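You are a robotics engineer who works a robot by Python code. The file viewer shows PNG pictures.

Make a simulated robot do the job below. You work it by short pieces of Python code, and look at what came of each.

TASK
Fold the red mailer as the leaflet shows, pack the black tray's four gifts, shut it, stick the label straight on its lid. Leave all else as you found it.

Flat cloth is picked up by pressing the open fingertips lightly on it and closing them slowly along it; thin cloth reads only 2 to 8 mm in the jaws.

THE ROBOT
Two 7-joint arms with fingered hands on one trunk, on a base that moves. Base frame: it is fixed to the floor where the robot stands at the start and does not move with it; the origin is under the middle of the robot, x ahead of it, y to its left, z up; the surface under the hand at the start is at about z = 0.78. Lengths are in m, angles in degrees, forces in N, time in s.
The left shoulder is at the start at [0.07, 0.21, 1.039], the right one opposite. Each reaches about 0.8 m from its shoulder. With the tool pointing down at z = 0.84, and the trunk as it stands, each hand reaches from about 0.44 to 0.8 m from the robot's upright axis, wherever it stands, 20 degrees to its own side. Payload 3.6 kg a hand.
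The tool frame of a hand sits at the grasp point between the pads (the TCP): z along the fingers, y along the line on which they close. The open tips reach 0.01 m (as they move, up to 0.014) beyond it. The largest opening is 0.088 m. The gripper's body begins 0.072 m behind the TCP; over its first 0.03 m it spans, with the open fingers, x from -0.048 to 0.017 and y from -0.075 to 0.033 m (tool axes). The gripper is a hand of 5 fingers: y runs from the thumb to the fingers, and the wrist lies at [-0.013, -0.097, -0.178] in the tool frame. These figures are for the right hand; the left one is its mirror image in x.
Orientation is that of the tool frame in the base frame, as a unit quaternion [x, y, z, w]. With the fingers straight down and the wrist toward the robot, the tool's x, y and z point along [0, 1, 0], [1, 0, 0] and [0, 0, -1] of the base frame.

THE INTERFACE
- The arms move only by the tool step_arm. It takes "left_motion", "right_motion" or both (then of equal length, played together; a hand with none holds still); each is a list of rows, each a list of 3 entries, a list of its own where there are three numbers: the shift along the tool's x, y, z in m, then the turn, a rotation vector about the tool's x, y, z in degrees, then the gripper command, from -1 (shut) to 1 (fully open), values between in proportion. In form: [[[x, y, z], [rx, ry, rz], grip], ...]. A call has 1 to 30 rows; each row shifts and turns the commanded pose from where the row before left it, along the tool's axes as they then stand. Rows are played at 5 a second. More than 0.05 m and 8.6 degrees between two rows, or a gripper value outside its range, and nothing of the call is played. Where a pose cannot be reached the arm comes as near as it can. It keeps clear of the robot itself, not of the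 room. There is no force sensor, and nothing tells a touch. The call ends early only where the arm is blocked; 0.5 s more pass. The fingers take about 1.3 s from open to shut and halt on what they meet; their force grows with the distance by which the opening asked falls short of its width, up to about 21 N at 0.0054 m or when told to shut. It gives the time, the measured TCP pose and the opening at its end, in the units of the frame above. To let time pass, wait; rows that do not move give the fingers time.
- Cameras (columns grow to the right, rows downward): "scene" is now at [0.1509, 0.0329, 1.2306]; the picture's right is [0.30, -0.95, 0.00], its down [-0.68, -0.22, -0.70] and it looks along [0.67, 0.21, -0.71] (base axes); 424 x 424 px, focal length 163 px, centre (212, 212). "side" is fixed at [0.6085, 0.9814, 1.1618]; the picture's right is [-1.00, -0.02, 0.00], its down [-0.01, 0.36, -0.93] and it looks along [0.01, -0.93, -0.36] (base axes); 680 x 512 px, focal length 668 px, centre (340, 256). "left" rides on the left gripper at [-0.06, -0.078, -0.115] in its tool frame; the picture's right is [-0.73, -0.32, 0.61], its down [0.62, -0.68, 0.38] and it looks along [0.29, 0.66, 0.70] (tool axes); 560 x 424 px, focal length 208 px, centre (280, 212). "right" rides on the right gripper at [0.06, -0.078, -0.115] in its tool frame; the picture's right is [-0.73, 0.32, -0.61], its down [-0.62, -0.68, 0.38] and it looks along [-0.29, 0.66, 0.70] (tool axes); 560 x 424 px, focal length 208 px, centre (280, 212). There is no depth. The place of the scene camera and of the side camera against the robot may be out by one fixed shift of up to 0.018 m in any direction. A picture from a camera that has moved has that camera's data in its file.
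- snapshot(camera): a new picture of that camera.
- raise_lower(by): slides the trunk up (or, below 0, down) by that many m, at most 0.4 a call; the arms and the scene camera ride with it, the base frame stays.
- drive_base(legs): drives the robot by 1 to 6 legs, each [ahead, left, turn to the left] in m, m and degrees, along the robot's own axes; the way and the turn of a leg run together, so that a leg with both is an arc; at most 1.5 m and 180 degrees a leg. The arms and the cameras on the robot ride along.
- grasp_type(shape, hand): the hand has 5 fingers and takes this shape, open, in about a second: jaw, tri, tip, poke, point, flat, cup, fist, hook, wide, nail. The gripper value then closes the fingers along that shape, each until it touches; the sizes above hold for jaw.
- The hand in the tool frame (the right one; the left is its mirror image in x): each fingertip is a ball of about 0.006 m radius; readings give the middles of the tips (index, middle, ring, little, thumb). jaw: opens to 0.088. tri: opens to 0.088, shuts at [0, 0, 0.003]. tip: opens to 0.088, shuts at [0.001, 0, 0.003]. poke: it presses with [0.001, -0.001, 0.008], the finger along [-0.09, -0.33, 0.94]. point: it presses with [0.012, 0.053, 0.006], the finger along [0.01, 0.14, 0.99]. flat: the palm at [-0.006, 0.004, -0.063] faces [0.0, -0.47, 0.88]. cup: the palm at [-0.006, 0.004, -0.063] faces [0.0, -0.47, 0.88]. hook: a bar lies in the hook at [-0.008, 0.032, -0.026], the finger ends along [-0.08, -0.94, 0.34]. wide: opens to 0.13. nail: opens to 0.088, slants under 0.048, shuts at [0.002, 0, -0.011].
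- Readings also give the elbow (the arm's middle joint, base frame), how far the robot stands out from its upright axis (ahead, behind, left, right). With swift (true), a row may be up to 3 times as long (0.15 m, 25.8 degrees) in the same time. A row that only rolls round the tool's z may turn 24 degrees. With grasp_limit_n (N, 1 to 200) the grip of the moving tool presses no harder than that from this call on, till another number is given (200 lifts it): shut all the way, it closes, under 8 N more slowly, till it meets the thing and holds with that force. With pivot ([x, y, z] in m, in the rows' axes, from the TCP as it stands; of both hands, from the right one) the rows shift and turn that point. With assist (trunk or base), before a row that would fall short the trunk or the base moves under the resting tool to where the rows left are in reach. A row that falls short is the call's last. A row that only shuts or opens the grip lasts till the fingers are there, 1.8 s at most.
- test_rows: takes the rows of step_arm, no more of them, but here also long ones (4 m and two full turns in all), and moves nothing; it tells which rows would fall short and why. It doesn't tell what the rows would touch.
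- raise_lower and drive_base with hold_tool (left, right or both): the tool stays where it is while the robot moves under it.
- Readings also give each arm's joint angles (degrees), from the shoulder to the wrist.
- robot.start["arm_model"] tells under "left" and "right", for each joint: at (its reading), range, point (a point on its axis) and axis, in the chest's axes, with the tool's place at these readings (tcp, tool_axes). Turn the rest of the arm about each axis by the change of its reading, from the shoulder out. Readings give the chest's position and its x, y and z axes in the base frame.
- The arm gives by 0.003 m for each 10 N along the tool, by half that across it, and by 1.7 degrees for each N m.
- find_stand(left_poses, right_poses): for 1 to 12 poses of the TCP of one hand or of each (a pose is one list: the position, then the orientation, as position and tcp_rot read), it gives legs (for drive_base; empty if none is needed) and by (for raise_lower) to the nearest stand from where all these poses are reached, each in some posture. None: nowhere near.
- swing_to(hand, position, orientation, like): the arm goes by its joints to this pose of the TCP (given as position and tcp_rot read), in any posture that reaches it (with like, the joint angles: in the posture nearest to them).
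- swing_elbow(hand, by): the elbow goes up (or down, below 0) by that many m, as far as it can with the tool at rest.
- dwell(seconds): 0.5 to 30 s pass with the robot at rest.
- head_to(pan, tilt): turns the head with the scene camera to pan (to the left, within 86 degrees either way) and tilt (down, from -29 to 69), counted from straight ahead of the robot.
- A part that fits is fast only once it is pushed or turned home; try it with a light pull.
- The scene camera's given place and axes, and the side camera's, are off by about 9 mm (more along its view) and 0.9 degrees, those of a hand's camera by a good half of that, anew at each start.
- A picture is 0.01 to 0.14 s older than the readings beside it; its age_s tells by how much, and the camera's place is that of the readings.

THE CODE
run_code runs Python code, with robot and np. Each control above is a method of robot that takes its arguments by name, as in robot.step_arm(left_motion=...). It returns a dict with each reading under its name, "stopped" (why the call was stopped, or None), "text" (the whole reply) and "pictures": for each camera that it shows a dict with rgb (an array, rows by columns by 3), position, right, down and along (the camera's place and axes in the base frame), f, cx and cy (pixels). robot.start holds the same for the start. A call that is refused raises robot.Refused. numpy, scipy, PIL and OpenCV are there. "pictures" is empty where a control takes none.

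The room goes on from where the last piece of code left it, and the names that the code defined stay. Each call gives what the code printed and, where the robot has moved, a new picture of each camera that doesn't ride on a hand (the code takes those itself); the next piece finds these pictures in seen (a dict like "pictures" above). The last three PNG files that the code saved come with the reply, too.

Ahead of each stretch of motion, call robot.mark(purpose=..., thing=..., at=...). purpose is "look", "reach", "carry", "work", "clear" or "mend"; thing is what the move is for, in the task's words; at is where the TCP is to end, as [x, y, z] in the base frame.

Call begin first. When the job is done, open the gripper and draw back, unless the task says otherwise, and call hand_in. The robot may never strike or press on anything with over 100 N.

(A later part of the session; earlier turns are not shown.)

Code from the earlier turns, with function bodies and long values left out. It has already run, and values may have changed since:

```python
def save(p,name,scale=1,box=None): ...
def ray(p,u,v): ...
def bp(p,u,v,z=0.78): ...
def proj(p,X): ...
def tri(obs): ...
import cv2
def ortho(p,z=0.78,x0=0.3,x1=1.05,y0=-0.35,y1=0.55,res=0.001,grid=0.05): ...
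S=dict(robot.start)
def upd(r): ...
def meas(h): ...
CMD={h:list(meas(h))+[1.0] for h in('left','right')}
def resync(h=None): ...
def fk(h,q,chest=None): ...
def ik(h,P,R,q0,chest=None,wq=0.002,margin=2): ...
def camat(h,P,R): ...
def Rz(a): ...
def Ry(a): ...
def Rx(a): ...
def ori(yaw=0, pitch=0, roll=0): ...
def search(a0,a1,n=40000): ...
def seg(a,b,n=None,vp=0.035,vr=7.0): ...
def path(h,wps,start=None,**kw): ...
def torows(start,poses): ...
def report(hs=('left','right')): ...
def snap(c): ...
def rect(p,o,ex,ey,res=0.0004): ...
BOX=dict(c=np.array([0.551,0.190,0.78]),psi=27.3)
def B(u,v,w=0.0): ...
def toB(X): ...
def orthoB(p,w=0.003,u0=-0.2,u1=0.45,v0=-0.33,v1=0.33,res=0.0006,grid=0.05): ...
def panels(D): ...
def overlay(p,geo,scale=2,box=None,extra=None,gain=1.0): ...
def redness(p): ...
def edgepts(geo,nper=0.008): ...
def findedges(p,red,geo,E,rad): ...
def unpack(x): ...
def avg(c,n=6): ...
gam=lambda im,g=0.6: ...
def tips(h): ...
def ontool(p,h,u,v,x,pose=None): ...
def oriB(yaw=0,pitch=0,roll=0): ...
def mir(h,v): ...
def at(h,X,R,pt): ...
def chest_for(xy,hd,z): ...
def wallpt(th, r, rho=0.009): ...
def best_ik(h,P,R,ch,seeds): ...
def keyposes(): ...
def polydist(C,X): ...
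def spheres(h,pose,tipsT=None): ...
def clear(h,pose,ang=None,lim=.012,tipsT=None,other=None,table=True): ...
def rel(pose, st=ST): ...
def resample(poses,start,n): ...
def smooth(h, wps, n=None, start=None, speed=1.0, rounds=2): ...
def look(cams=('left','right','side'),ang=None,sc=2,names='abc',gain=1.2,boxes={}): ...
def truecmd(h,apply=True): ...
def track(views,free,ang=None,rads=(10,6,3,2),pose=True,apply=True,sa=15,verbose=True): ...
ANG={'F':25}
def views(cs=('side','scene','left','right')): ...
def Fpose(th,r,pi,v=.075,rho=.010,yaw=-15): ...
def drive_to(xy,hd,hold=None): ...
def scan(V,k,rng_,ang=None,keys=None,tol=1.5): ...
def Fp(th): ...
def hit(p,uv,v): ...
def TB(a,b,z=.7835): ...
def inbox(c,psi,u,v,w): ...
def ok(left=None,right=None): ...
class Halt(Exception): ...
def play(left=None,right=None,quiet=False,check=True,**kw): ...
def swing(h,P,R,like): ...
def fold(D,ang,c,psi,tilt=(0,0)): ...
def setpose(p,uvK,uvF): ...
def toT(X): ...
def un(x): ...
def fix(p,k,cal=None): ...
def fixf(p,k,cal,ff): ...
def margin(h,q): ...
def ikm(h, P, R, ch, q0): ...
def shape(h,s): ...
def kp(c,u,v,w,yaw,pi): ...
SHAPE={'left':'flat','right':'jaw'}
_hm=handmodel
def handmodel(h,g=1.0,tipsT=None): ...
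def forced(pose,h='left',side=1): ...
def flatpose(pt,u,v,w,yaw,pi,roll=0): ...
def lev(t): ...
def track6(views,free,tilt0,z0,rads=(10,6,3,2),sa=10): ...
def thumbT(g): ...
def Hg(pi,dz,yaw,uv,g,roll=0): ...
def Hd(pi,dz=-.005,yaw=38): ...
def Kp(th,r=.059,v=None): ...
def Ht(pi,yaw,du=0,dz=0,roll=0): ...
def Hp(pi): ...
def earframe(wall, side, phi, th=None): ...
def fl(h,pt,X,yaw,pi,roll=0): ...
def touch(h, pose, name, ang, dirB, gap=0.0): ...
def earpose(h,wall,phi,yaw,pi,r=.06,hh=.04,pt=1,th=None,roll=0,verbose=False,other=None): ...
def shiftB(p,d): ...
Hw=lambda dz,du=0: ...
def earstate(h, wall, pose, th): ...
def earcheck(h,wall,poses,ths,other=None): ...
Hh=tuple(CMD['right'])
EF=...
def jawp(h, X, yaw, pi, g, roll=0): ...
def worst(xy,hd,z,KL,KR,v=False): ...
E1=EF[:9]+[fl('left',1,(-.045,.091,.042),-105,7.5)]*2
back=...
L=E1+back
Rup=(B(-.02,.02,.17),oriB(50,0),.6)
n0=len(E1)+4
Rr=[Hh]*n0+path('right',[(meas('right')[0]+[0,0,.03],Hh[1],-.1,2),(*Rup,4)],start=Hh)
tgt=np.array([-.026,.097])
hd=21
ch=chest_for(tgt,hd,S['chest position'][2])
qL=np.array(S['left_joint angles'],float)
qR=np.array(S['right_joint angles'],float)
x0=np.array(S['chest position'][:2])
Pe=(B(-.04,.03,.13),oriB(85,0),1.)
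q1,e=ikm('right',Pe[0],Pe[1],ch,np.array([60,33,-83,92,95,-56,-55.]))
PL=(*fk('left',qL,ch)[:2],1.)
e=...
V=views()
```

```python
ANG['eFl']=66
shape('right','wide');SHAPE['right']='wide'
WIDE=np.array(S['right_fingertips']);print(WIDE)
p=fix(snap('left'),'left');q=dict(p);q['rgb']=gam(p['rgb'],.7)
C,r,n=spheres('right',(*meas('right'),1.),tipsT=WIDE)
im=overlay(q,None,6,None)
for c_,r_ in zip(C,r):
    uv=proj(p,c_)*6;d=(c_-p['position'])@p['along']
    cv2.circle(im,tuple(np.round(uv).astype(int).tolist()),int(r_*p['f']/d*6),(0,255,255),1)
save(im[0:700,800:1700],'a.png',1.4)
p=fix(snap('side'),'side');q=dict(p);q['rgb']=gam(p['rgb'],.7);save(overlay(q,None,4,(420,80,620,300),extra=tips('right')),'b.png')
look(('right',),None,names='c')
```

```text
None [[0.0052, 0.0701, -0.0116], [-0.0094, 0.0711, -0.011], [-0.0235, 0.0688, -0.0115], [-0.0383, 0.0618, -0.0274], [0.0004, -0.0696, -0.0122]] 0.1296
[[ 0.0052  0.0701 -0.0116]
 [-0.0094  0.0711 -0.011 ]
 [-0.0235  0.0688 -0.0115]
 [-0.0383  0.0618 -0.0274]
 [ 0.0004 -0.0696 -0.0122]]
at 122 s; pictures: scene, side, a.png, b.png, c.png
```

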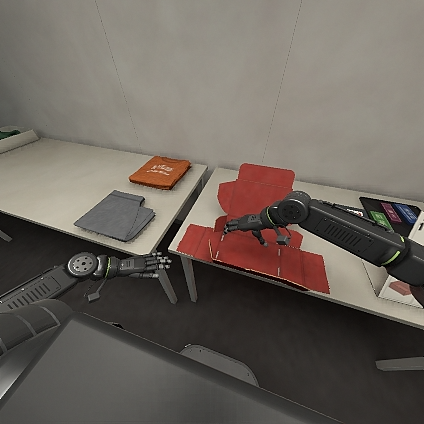

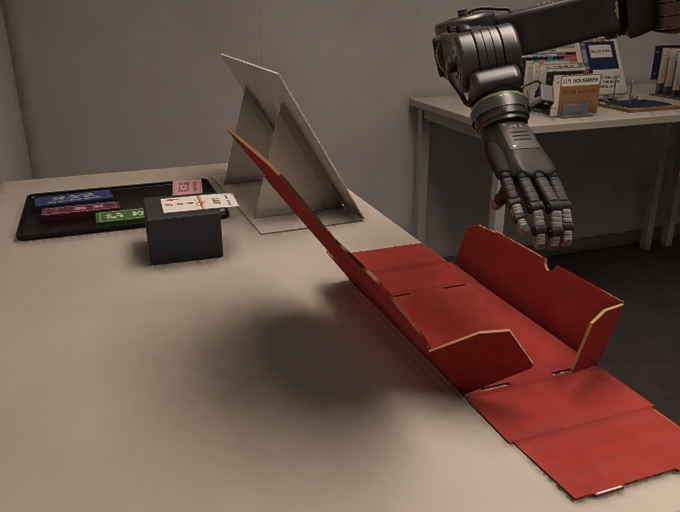

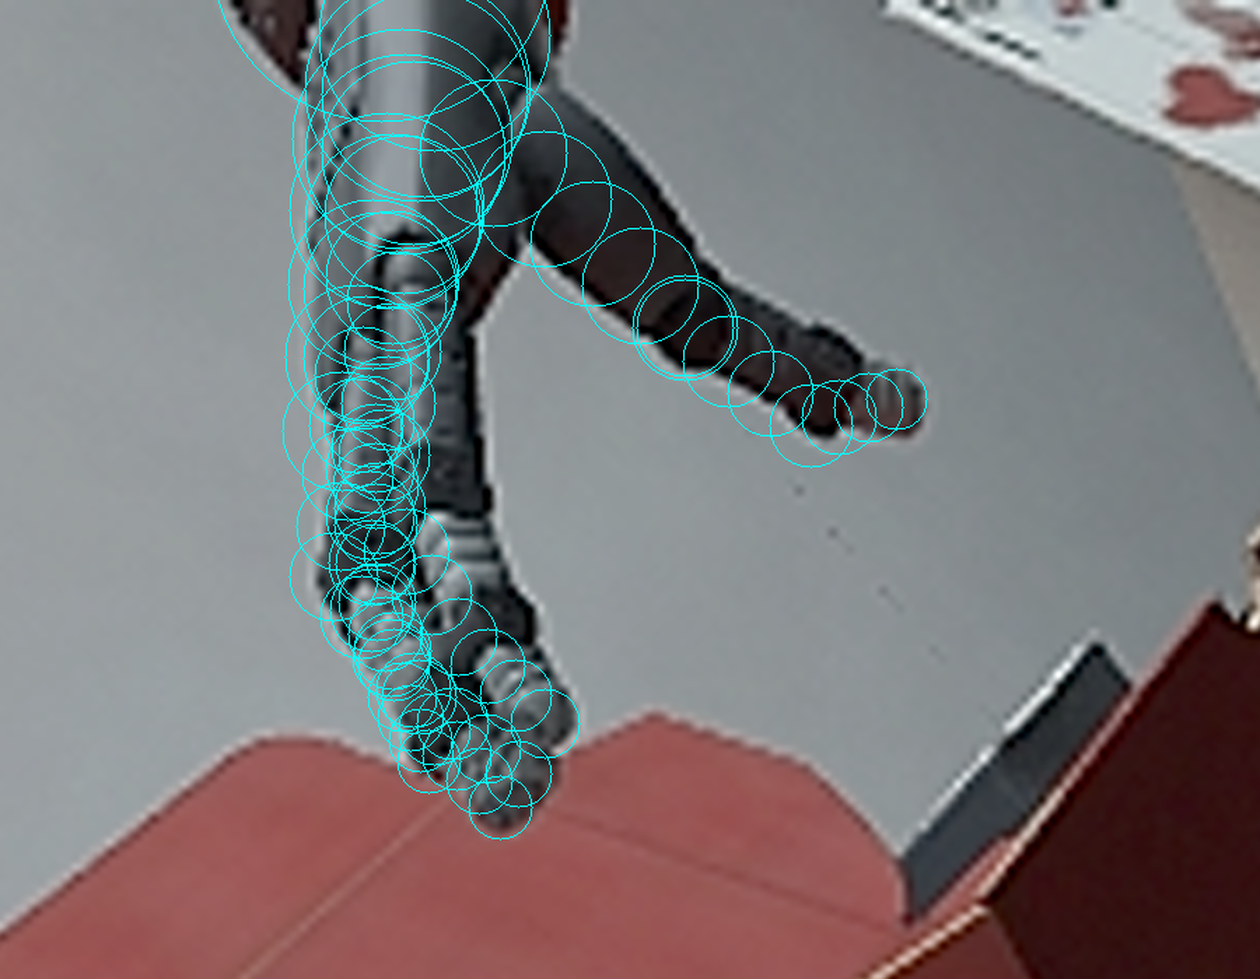

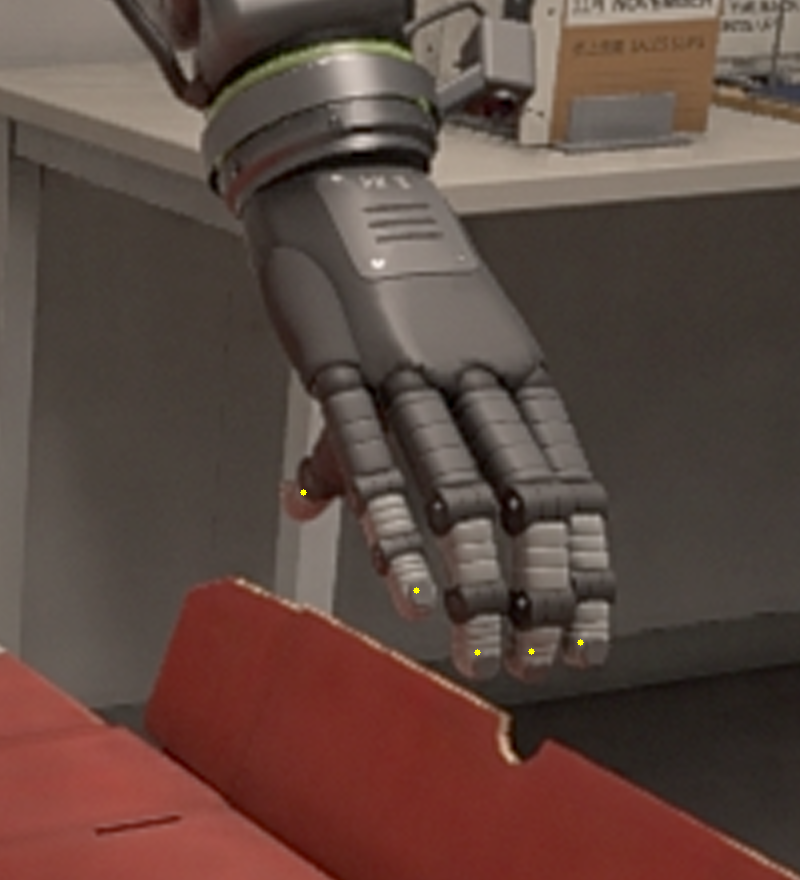

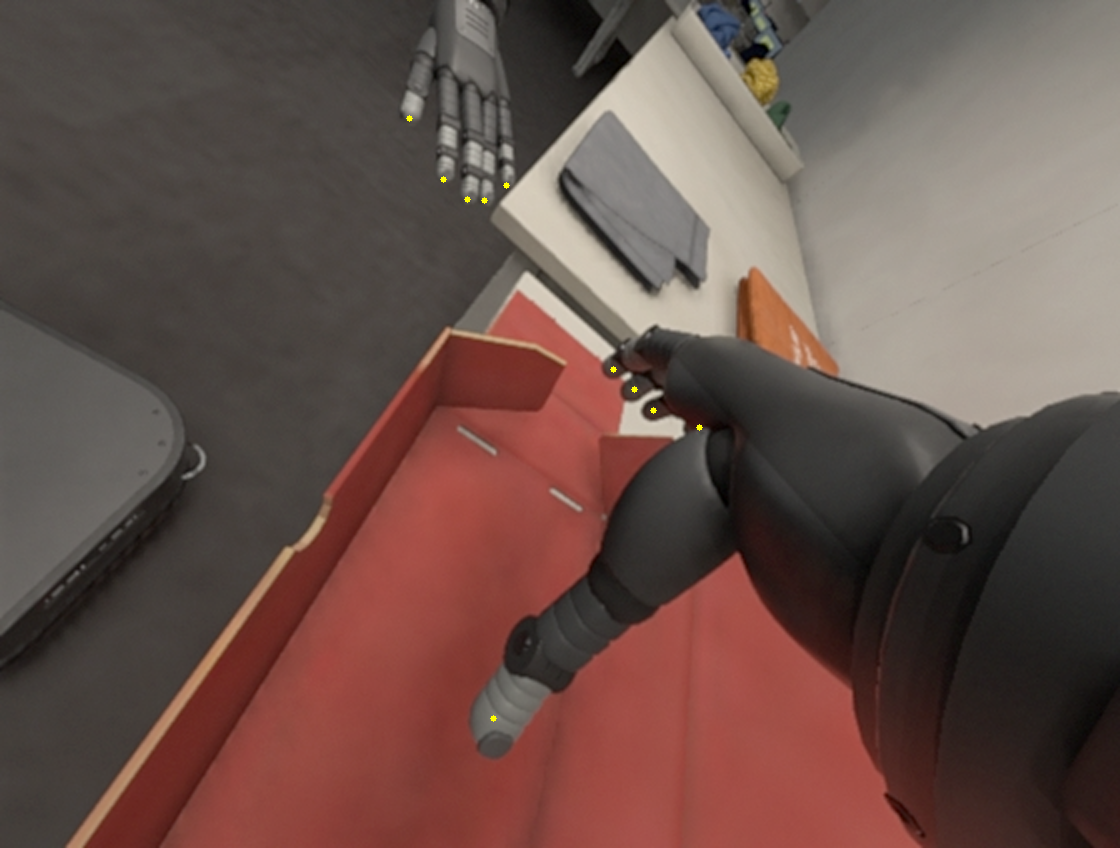

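```python
_hm_prev=handmodel
def widetips(g):
    s=.006+.0648*(g+1)/2;z=np.interp(s,[.006,.05,.06,.0708],[.003,.002,-.003,-.0115])
    k=(s-.006)/.0648
    return np.array([[.005,s-.0007*k,z],[-.009,s,z+.0005],[-.023,s-.002*k,z-.003*(1-k)],[-.037,s+.002-.011*k,z-.015],[0,-s+.001*k,z-.0007]])
def handmodel(h,g=1.0,tipsT=None):
    if SHAPE[h]!='wide': return _hm_prev(h,g,tipsT)
    T=widetips(g);C,r,n=_hm(h,1.0,[mir(h,t) for t in T]);k=[i for i,x in enumerate(n) if x not in('th','tht')]
    tb=np.array([.003,-.020,-.082]);ss=np.linspace(0,1,10)
    return np.r_[C[k],[mir(h,tb*(1-s)+T[4]*s) for s in ss]],np.r_[r[k],np.interp(ss,[0,.45,1],[.015,.010,.007])],[n[i] for i in k]+['th']*8+['tht']*2
def Wd(h,uv,dz,pi=0,g=1.,yaw=90):
    R=oriB(yaw if h=='right' else -yaw,pi);return (at(h,B(uv[0],uv[1],.0062+dz),R,widetips(g)[4]),R,g)
CMD['right'][2]=1.
HUV=(.005,-.025)
Rr=smooth('right',[Wd('right',HUV,.05),Wd('right',HUV,.012)])+[Wd('right',HUV,.003),Wd('right',HUV,-.004)]
for p in Rr: print(clear('right',p,ANG,lim=.012,table=False))
dr=-.030
Rr2=[shiftB(Rr[-1],[dr*s,0,0]) for s in (0,.2,.5,.8,1)]
Lp=shiftB(fl('left',1,(-.125,.275,-.022),-35,19),[dr,0,0])
L=seg(tuple(CMD['left']),Lp,len(Rr)+len(Rr2)-2)
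for p in L[::2]: print(clear('left',p,ANG,lim=.03),toB(spheres('left',p)[0][8]).round(3))
print(ok(L,Rr+Rr2))
```

```text
[]
[]
[]
['base~mt 11']
['base~mt 2', 'Sl~mt 6']
['base~mt -5', 'Sl~mt 3']
[] [-0.175  0.268  0.063]
[] [-0.176  0.268  0.046]
[] [-0.177  0.269  0.029]
[] [-0.178  0.269  0.012]
[] [-0.18   0.27  -0.005]
OK
at 122 s; pictures: scene, side
```

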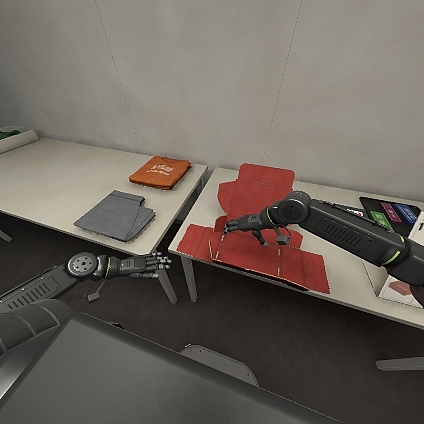

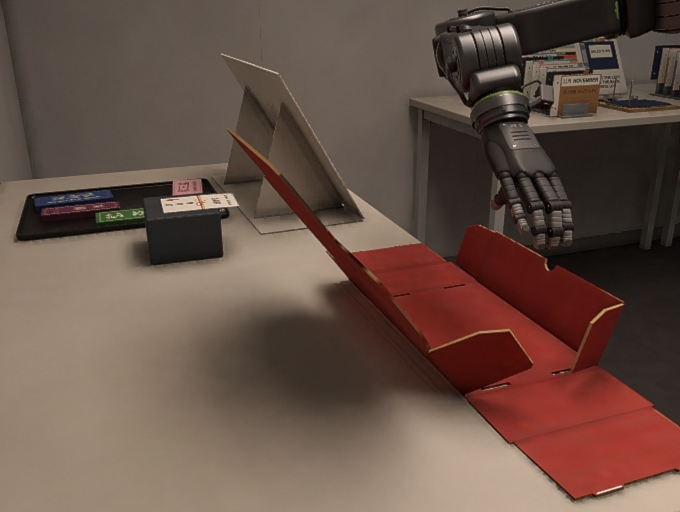

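```python
Rr=Rr[:-1]+[Wd('right',HUV,-.003)]
Rr2=[shiftB(Rr[-1],[dr*s,0,0]) for s in (0,.2,.5,.8,1)]
robot.mark(purpose='work',thing='red mailer (pull its side flaps over the table edge)',at=Rr2[-1][0].tolist())
play(L,Rr+Rr2)
print([toB(t).round(4) for t in tips('right')])
BOX['c']=BOX['c']+Rz(BOX['psi'])@[dr,0,0]
V=views();track(V,['K','lid','eKl','F'],rads=(14,10,6,3,2))
print('flap',toT(B(-.079,.285,0)),toT(B(-.079,-.285,0)))
look(('side','left','right'),ANG)
```

```text
left pos [0.1278 0.4716 0.7156] err mm [ 0.2 -0.4 -1.3] deg [ 0.1 -0.   0.3] open 0.0806 q [-51.  39.  12. 116.  96. -26. -72.]
right pos [0.4103 0.2968 0.7757] err mm [-0.6  2.1  1.2] deg [ 0.5 -0.  -0.1] open 0.1298 q [ 61.  23. -85.  82.  88. -49. -41.]
[array([-0.0299,  0.117 ,  0.0043]), array([-0.0147,  0.1191,  0.0047]), array([-0.0013,  0.1181,  0.0069]), array([0.0133, 0.1111, 0.0234]), array([-0.0258, -0.0241,  0.0048])]
fit [0.4483 0.2619] 21.3 {'K': (55.1, 0), 'lid': (-1.6, 0), 'eKl': (63.9, 22), 'F': (70.5, 36)} [66, 119, 62, 30] res 0.32
flap [ 0.001 -0.034] [ 0.009 -0.604]
at 125 s; pictures: scene, side, a.png, b.png, c.png
```

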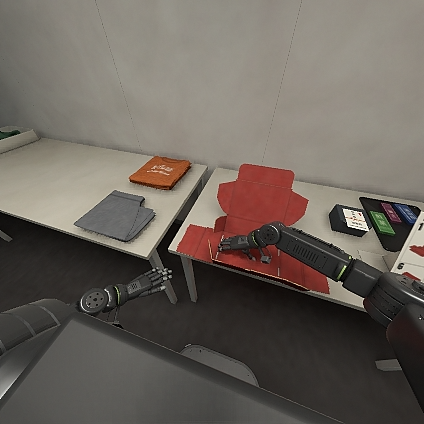

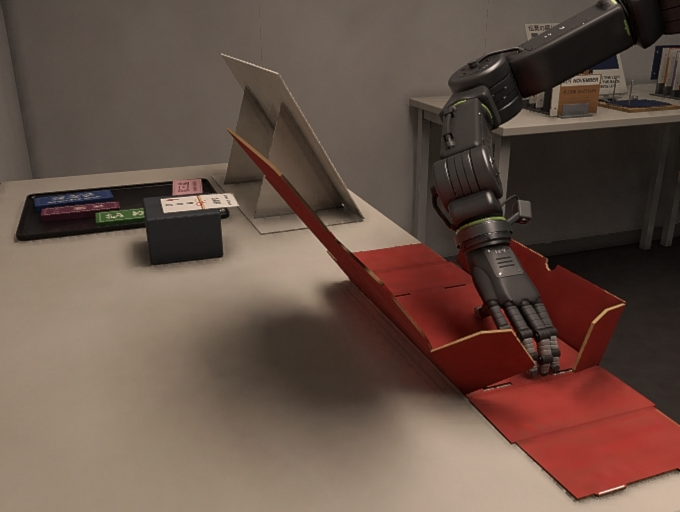

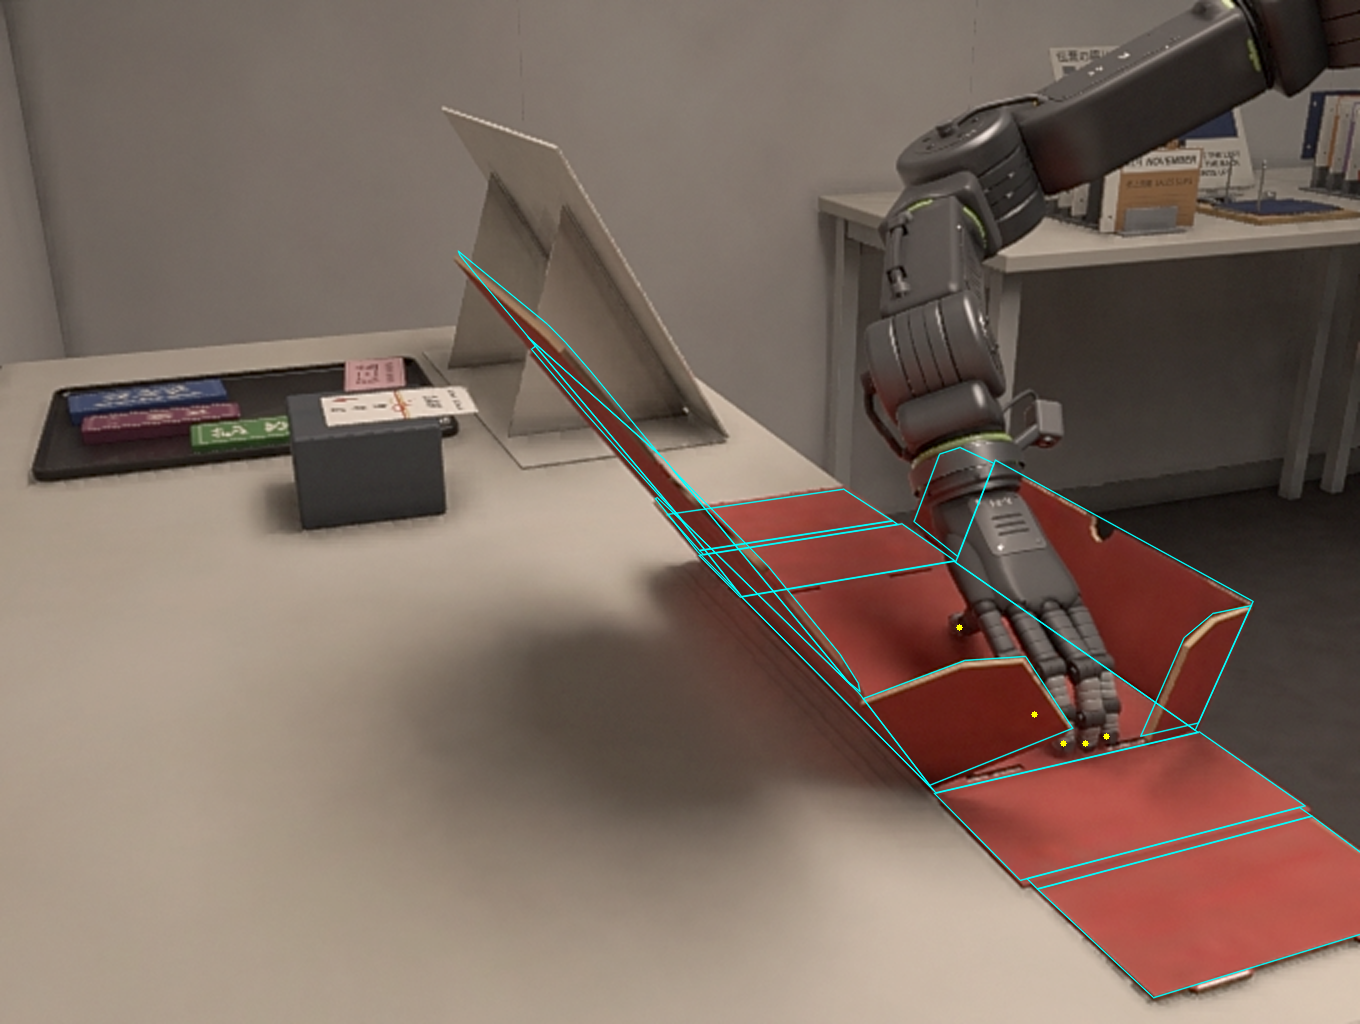

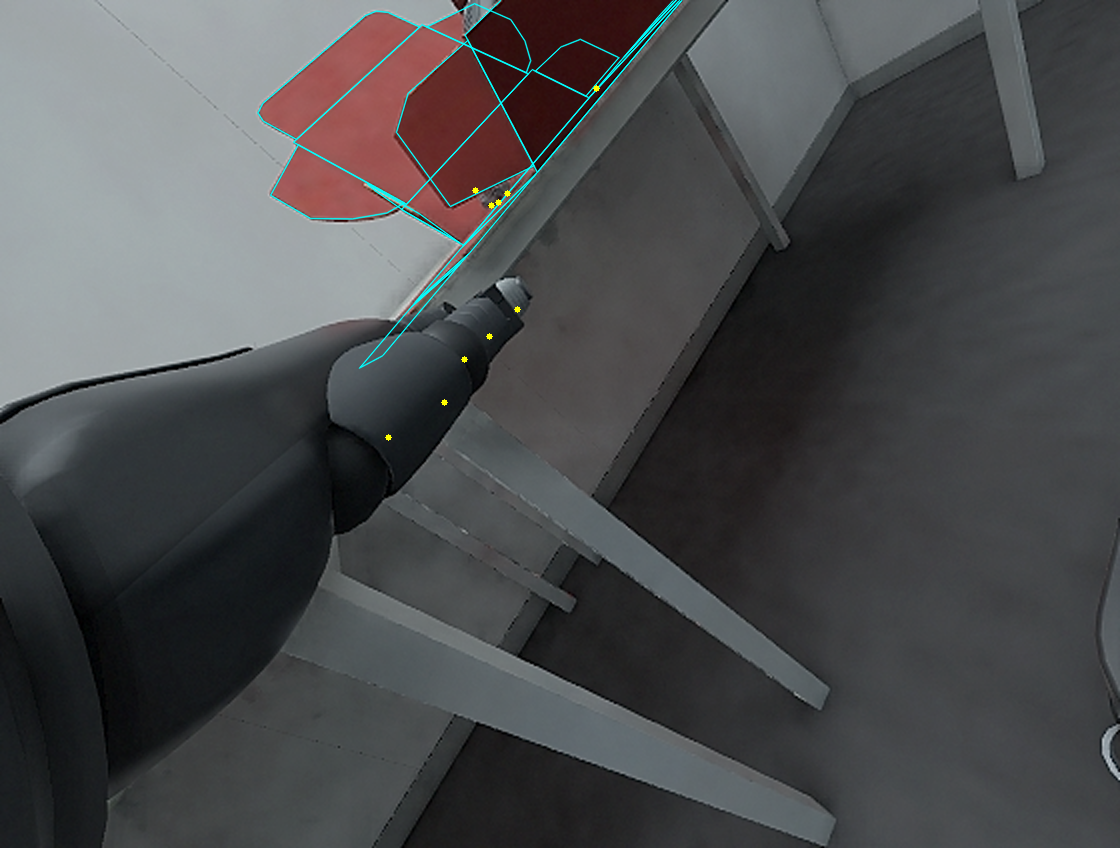

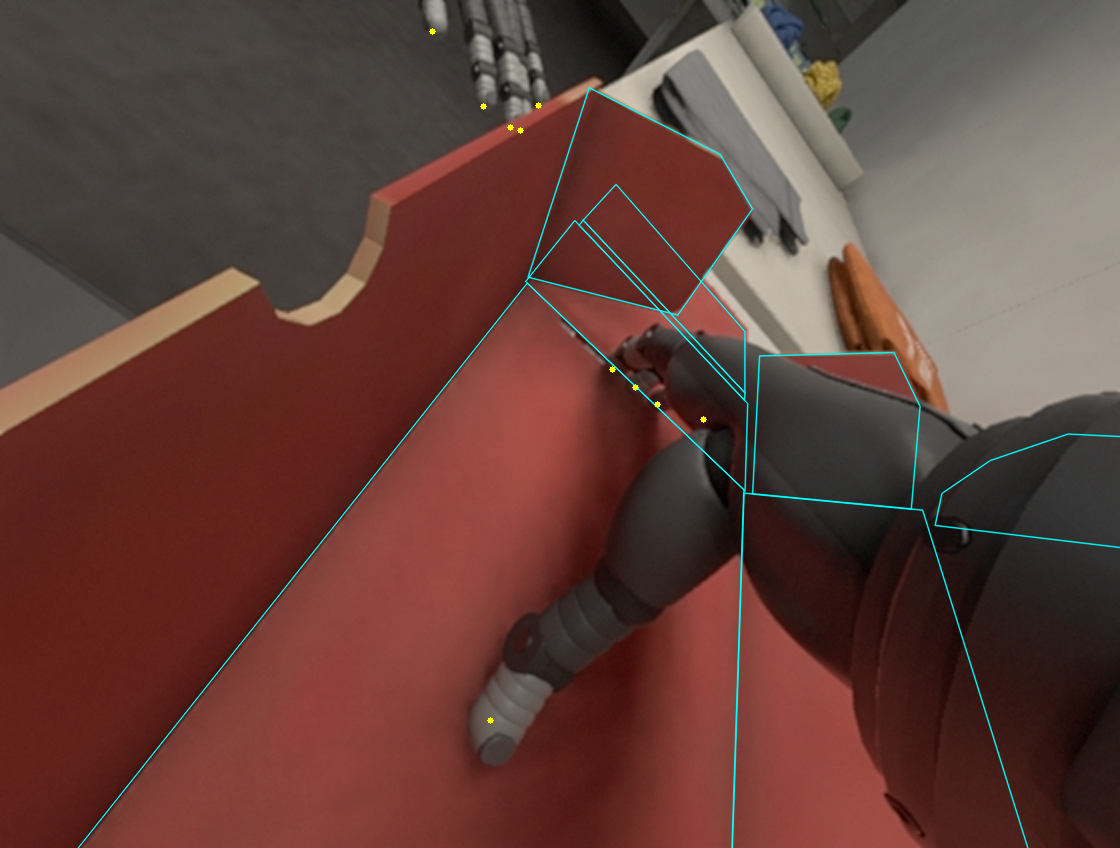

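```python
thb=toB(tips('right')[4]);print(thb)
HUV=(-.024,-.024)
Rr=[Wd('right',HUV,-.004,2.5),Wd('right',HUV,-.0065,3.5)]
robot.mark(purpose='mend',thing='red mailer (pull its side flaps over the table edge)',at=shiftB(Rr[-1],[-.032,0,0])[0].tolist())
play(None,Rr)
print([toB(t).round(4) for t in tips('right')],np.array(S['right_fingertips'])-WIDE)
```

```text
[-0.02370021 -0.02480662  0.00476467]
right pos [0.4082 0.2966 0.7771] err mm [-0.9  0.1  1.8] deg [-0.8 -0.2  0.3] open 0.1297 q [ 59.  24. -84.  82.  90. -48. -44.]
[array([-0.0302,  0.1163,  0.0085]), array([-0.0163,  0.1176,  0.0068]), array([-0.0016,  0.1175,  0.011 ]), array([0.0131, 0.1099, 0.0271]), array([-0.0254, -0.0243,  0.0041])] [[ 0.0e+00  0.0e+00  0.0e+00]
 [ 7.0e-04  1.0e-04  1.1e-03]
 [ 1.0e-04  2.5e-03 -2.6e-03]
 [ 2.0e-04  2.6e-03 -3.2e-03]
 [ 6.0e-04 -1.0e-03 -1.6e-03]]
at 126 s; pictures: scene, side
```

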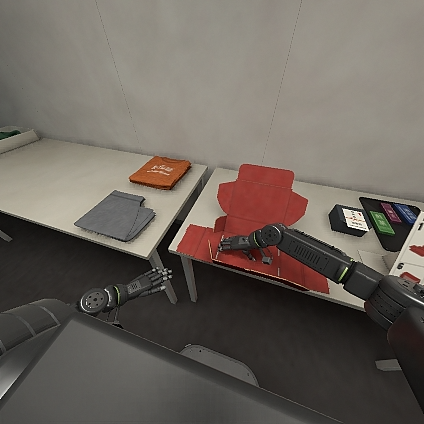

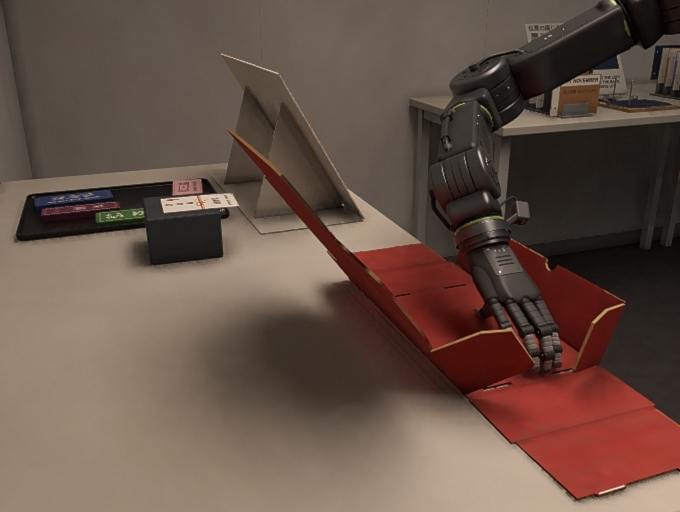

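```python
H0=Wd('right',HUV,-.0075,4);dr=-.033
Rr2=[shiftB(H0,[dr*s,0,0]) for s in (.1,.3,.55,.8,1)]
play(None,Rr2)
BOX['c']=BOX['c']+Rz(BOX['psi'])@[dr,0,0]
V=views();track(V,['K','lid','eKl','F'],rads=(14,10,6,3,2))
print([toB(t).round(4) for t in tips('right')])
print('flap',toT(B(-.079,.285,0)),toT(B(-.079,-.285,0)))
look(('side','left','right'),ANG)
```

```text
right pos [0.3797 0.2859 0.778 ] err mm [1.4 1.4 3.1] deg [-0.8 -0.7  0.2] open 0.1298 q [ 58.  27. -85.  91.  84. -46. -36.]
fit [0.4388 0.2582] 20.9 {'K': (54.7, 0), 'lid': (-3.9, 0), 'eKl': (64.5, 12), 'F': (70.5, 28)} [55, 119, 63, 25] res 0.28
[array([-0.0513,  0.1163,  0.0097]), array([-0.0374,  0.1176,  0.0081]), array([-0.0227,  0.1177,  0.0124]), array([-0.008 ,  0.1101,  0.0286]), array([-0.0433, -0.0248,  0.0044])]
flap [-0.007 -0.033] [-0.003 -0.603]
at 128 s; pictures: scene, side, a.png, b.png, c.png
```

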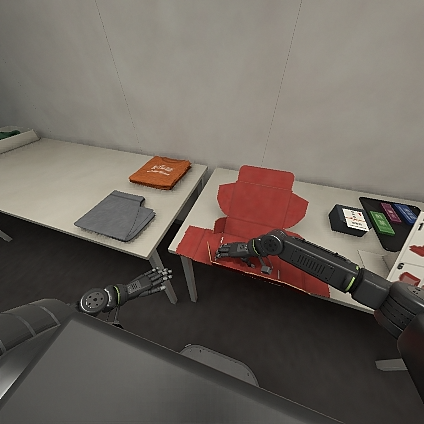

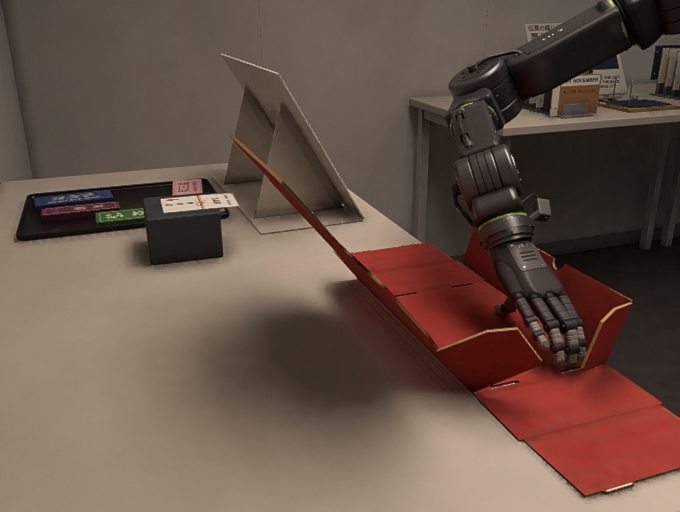

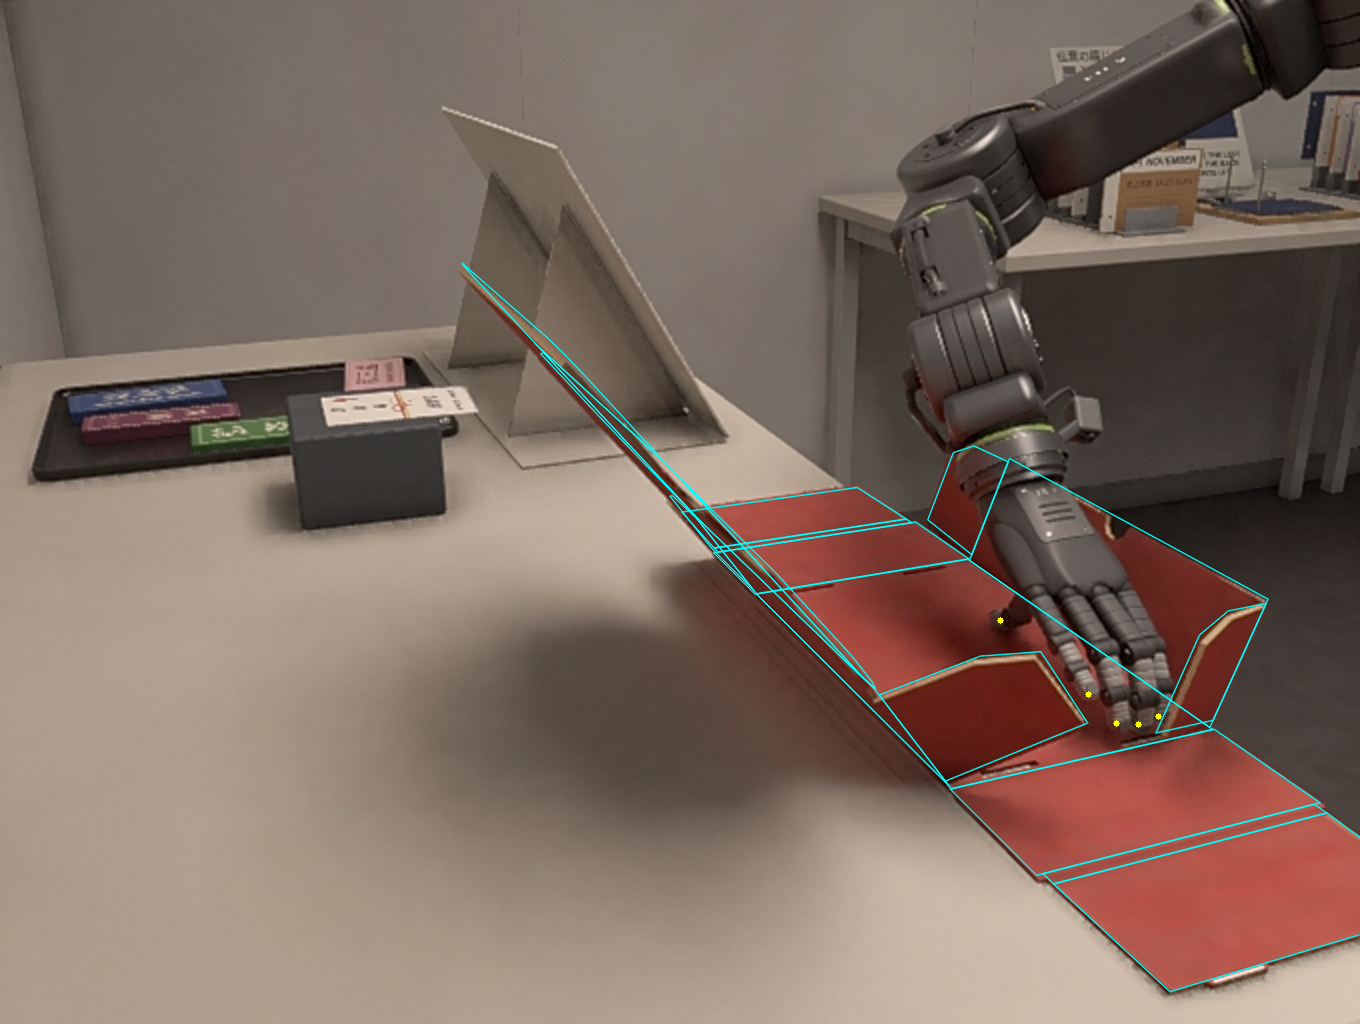

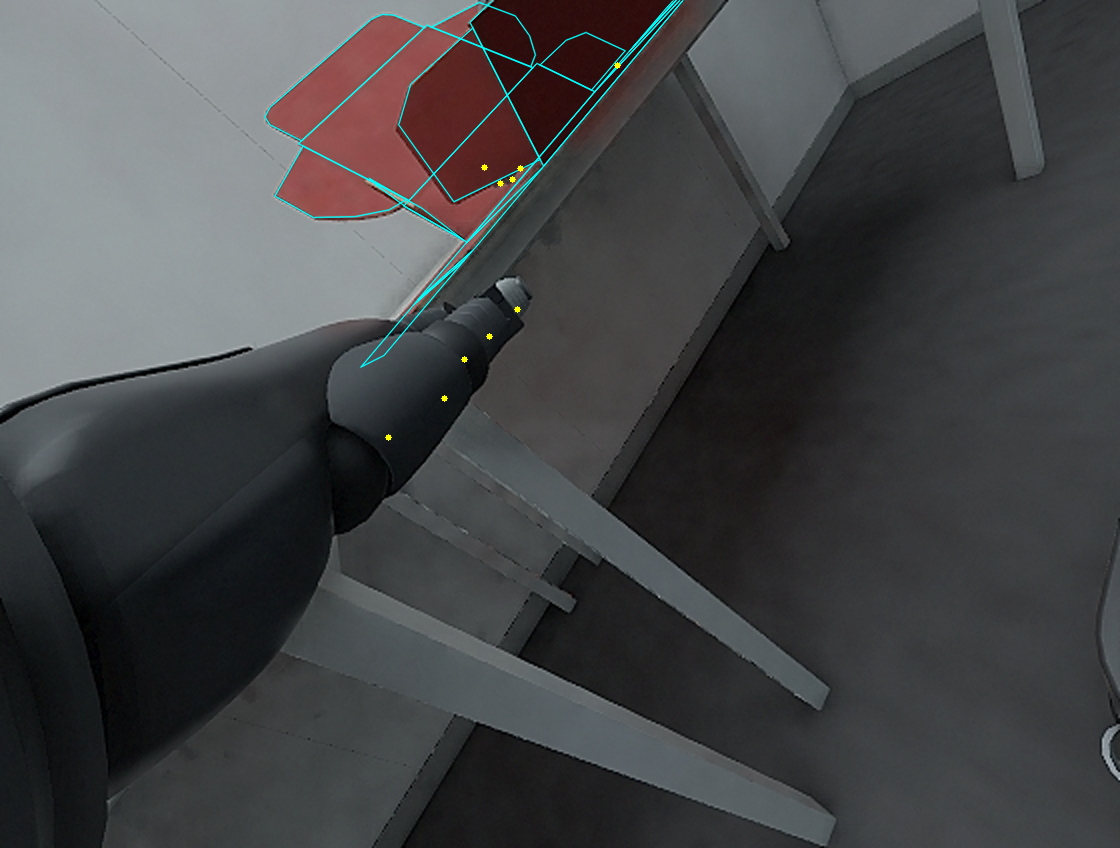

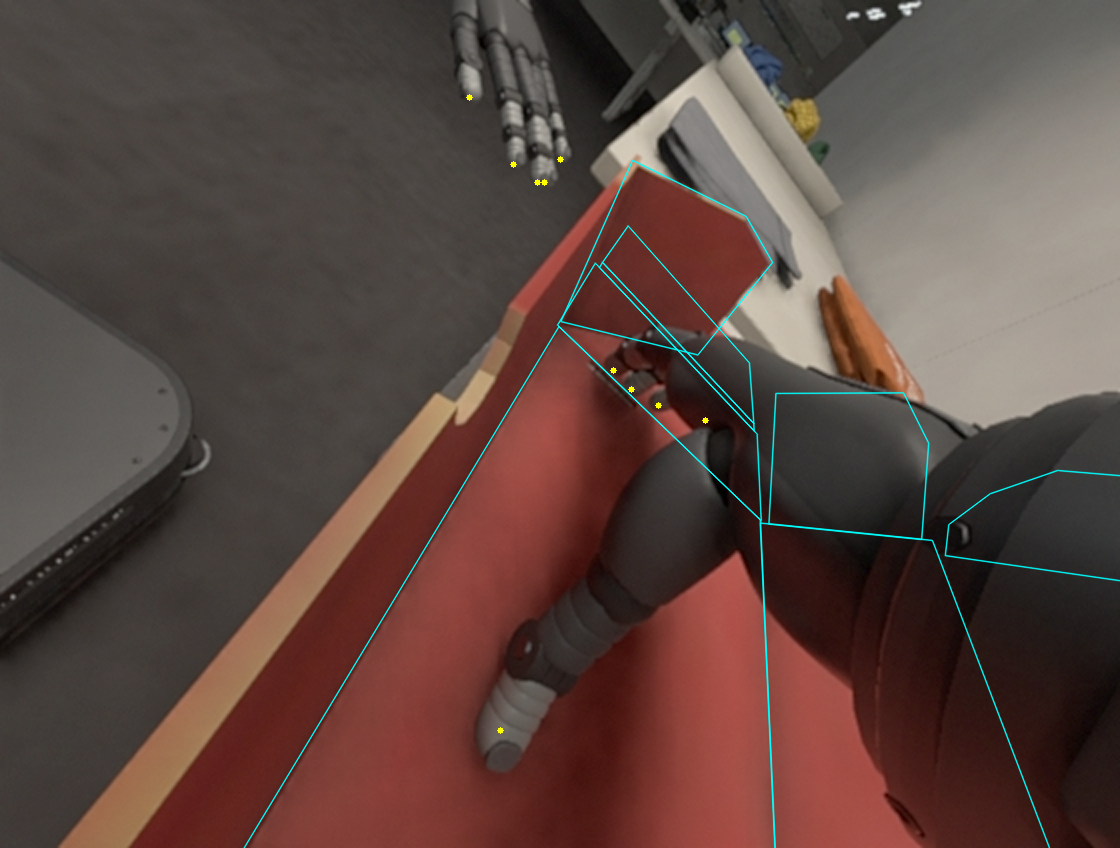

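```python
u0=toB(at('right',CMD['right'][0],np.eye(3),[0,0,0])+CMD['right'][1]@widetips(1)[4]);print(u0)
P1=Wd('right',(u0[0],-.028),.003,1.5)
P2=Wd('right',(-.068,-.030),.003,1.5)
P3=Wd('right',(-.091,-.030),.003,1.5)
for p in (P1,P2,P3):
    print(clear('right',p,ANG,lim=.015,table=False),toB(p[0]+p[1]@widetips(1)[0]).round(4))
Rr=[P1]+seg(P1,P2,2)+seg(P2,P3,4)+[P3]
P4=Wd('right',(-.003,-.027),.008,1.5,yaw=92)
Rr+=seg(P3,P4,3)
play(None,Rr)
BOX['c']=BOX['c']+Rz(BOX['psi'])@[-.010,0,0];BOX['psi']+=3
V=views();track(V,['K','lid','eKl','F'],rads=(14,10,6,3,2))
print([toB(t).round(4) for t in tips('right')])
print('flap',toT(B(-.079,.285,0)),toT(B(-.079,-.285,0)))
look(('side','left','right'),ANG)
```

```text
[-0.04662899 -0.02431648 -0.0013    ]
['base~tht 2', 'Sl~mt 11'] [-0.0516  0.1119  0.0122]
['base~tht 2', 'F~it 6', 'eFl~it 11', 'Sl~mt 12'] [-0.073   0.1099  0.0122]
['base~mt 5', 'F~th -9', 'eFl~m 6', 'Sl~mt 12'] [-0.096   0.1099  0.0122]
right pos [0.4169 0.2977 0.7871] err mm [-1.4  1.2 -0.2] deg [ 0.   0.  -0.1] open 0.1296 q [ 61.  23. -83.  81.  91. -51. -45.]
fit [0.4256 0.2537] 22.7 {'K': (52.1, 0), 'lid': (-0.9, 0), 'eKl': (63.4, 24), 'F': (72.4, 39)} [62, 123, 63, 38] res 0.32
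[array([0.0036, 0.1137, 0.0171]), array([0.0175, 0.1149, 0.0154]), array([0.0322, 0.1149, 0.0196]), array([0.0469, 0.1076, 0.0359]), array([ 0.0083, -0.0261,  0.0145])]
flap [-0.03  -0.036] [-0.008 -0.605]
at 130 s; pictures: scene, side, a.png, b.png, c.png
```

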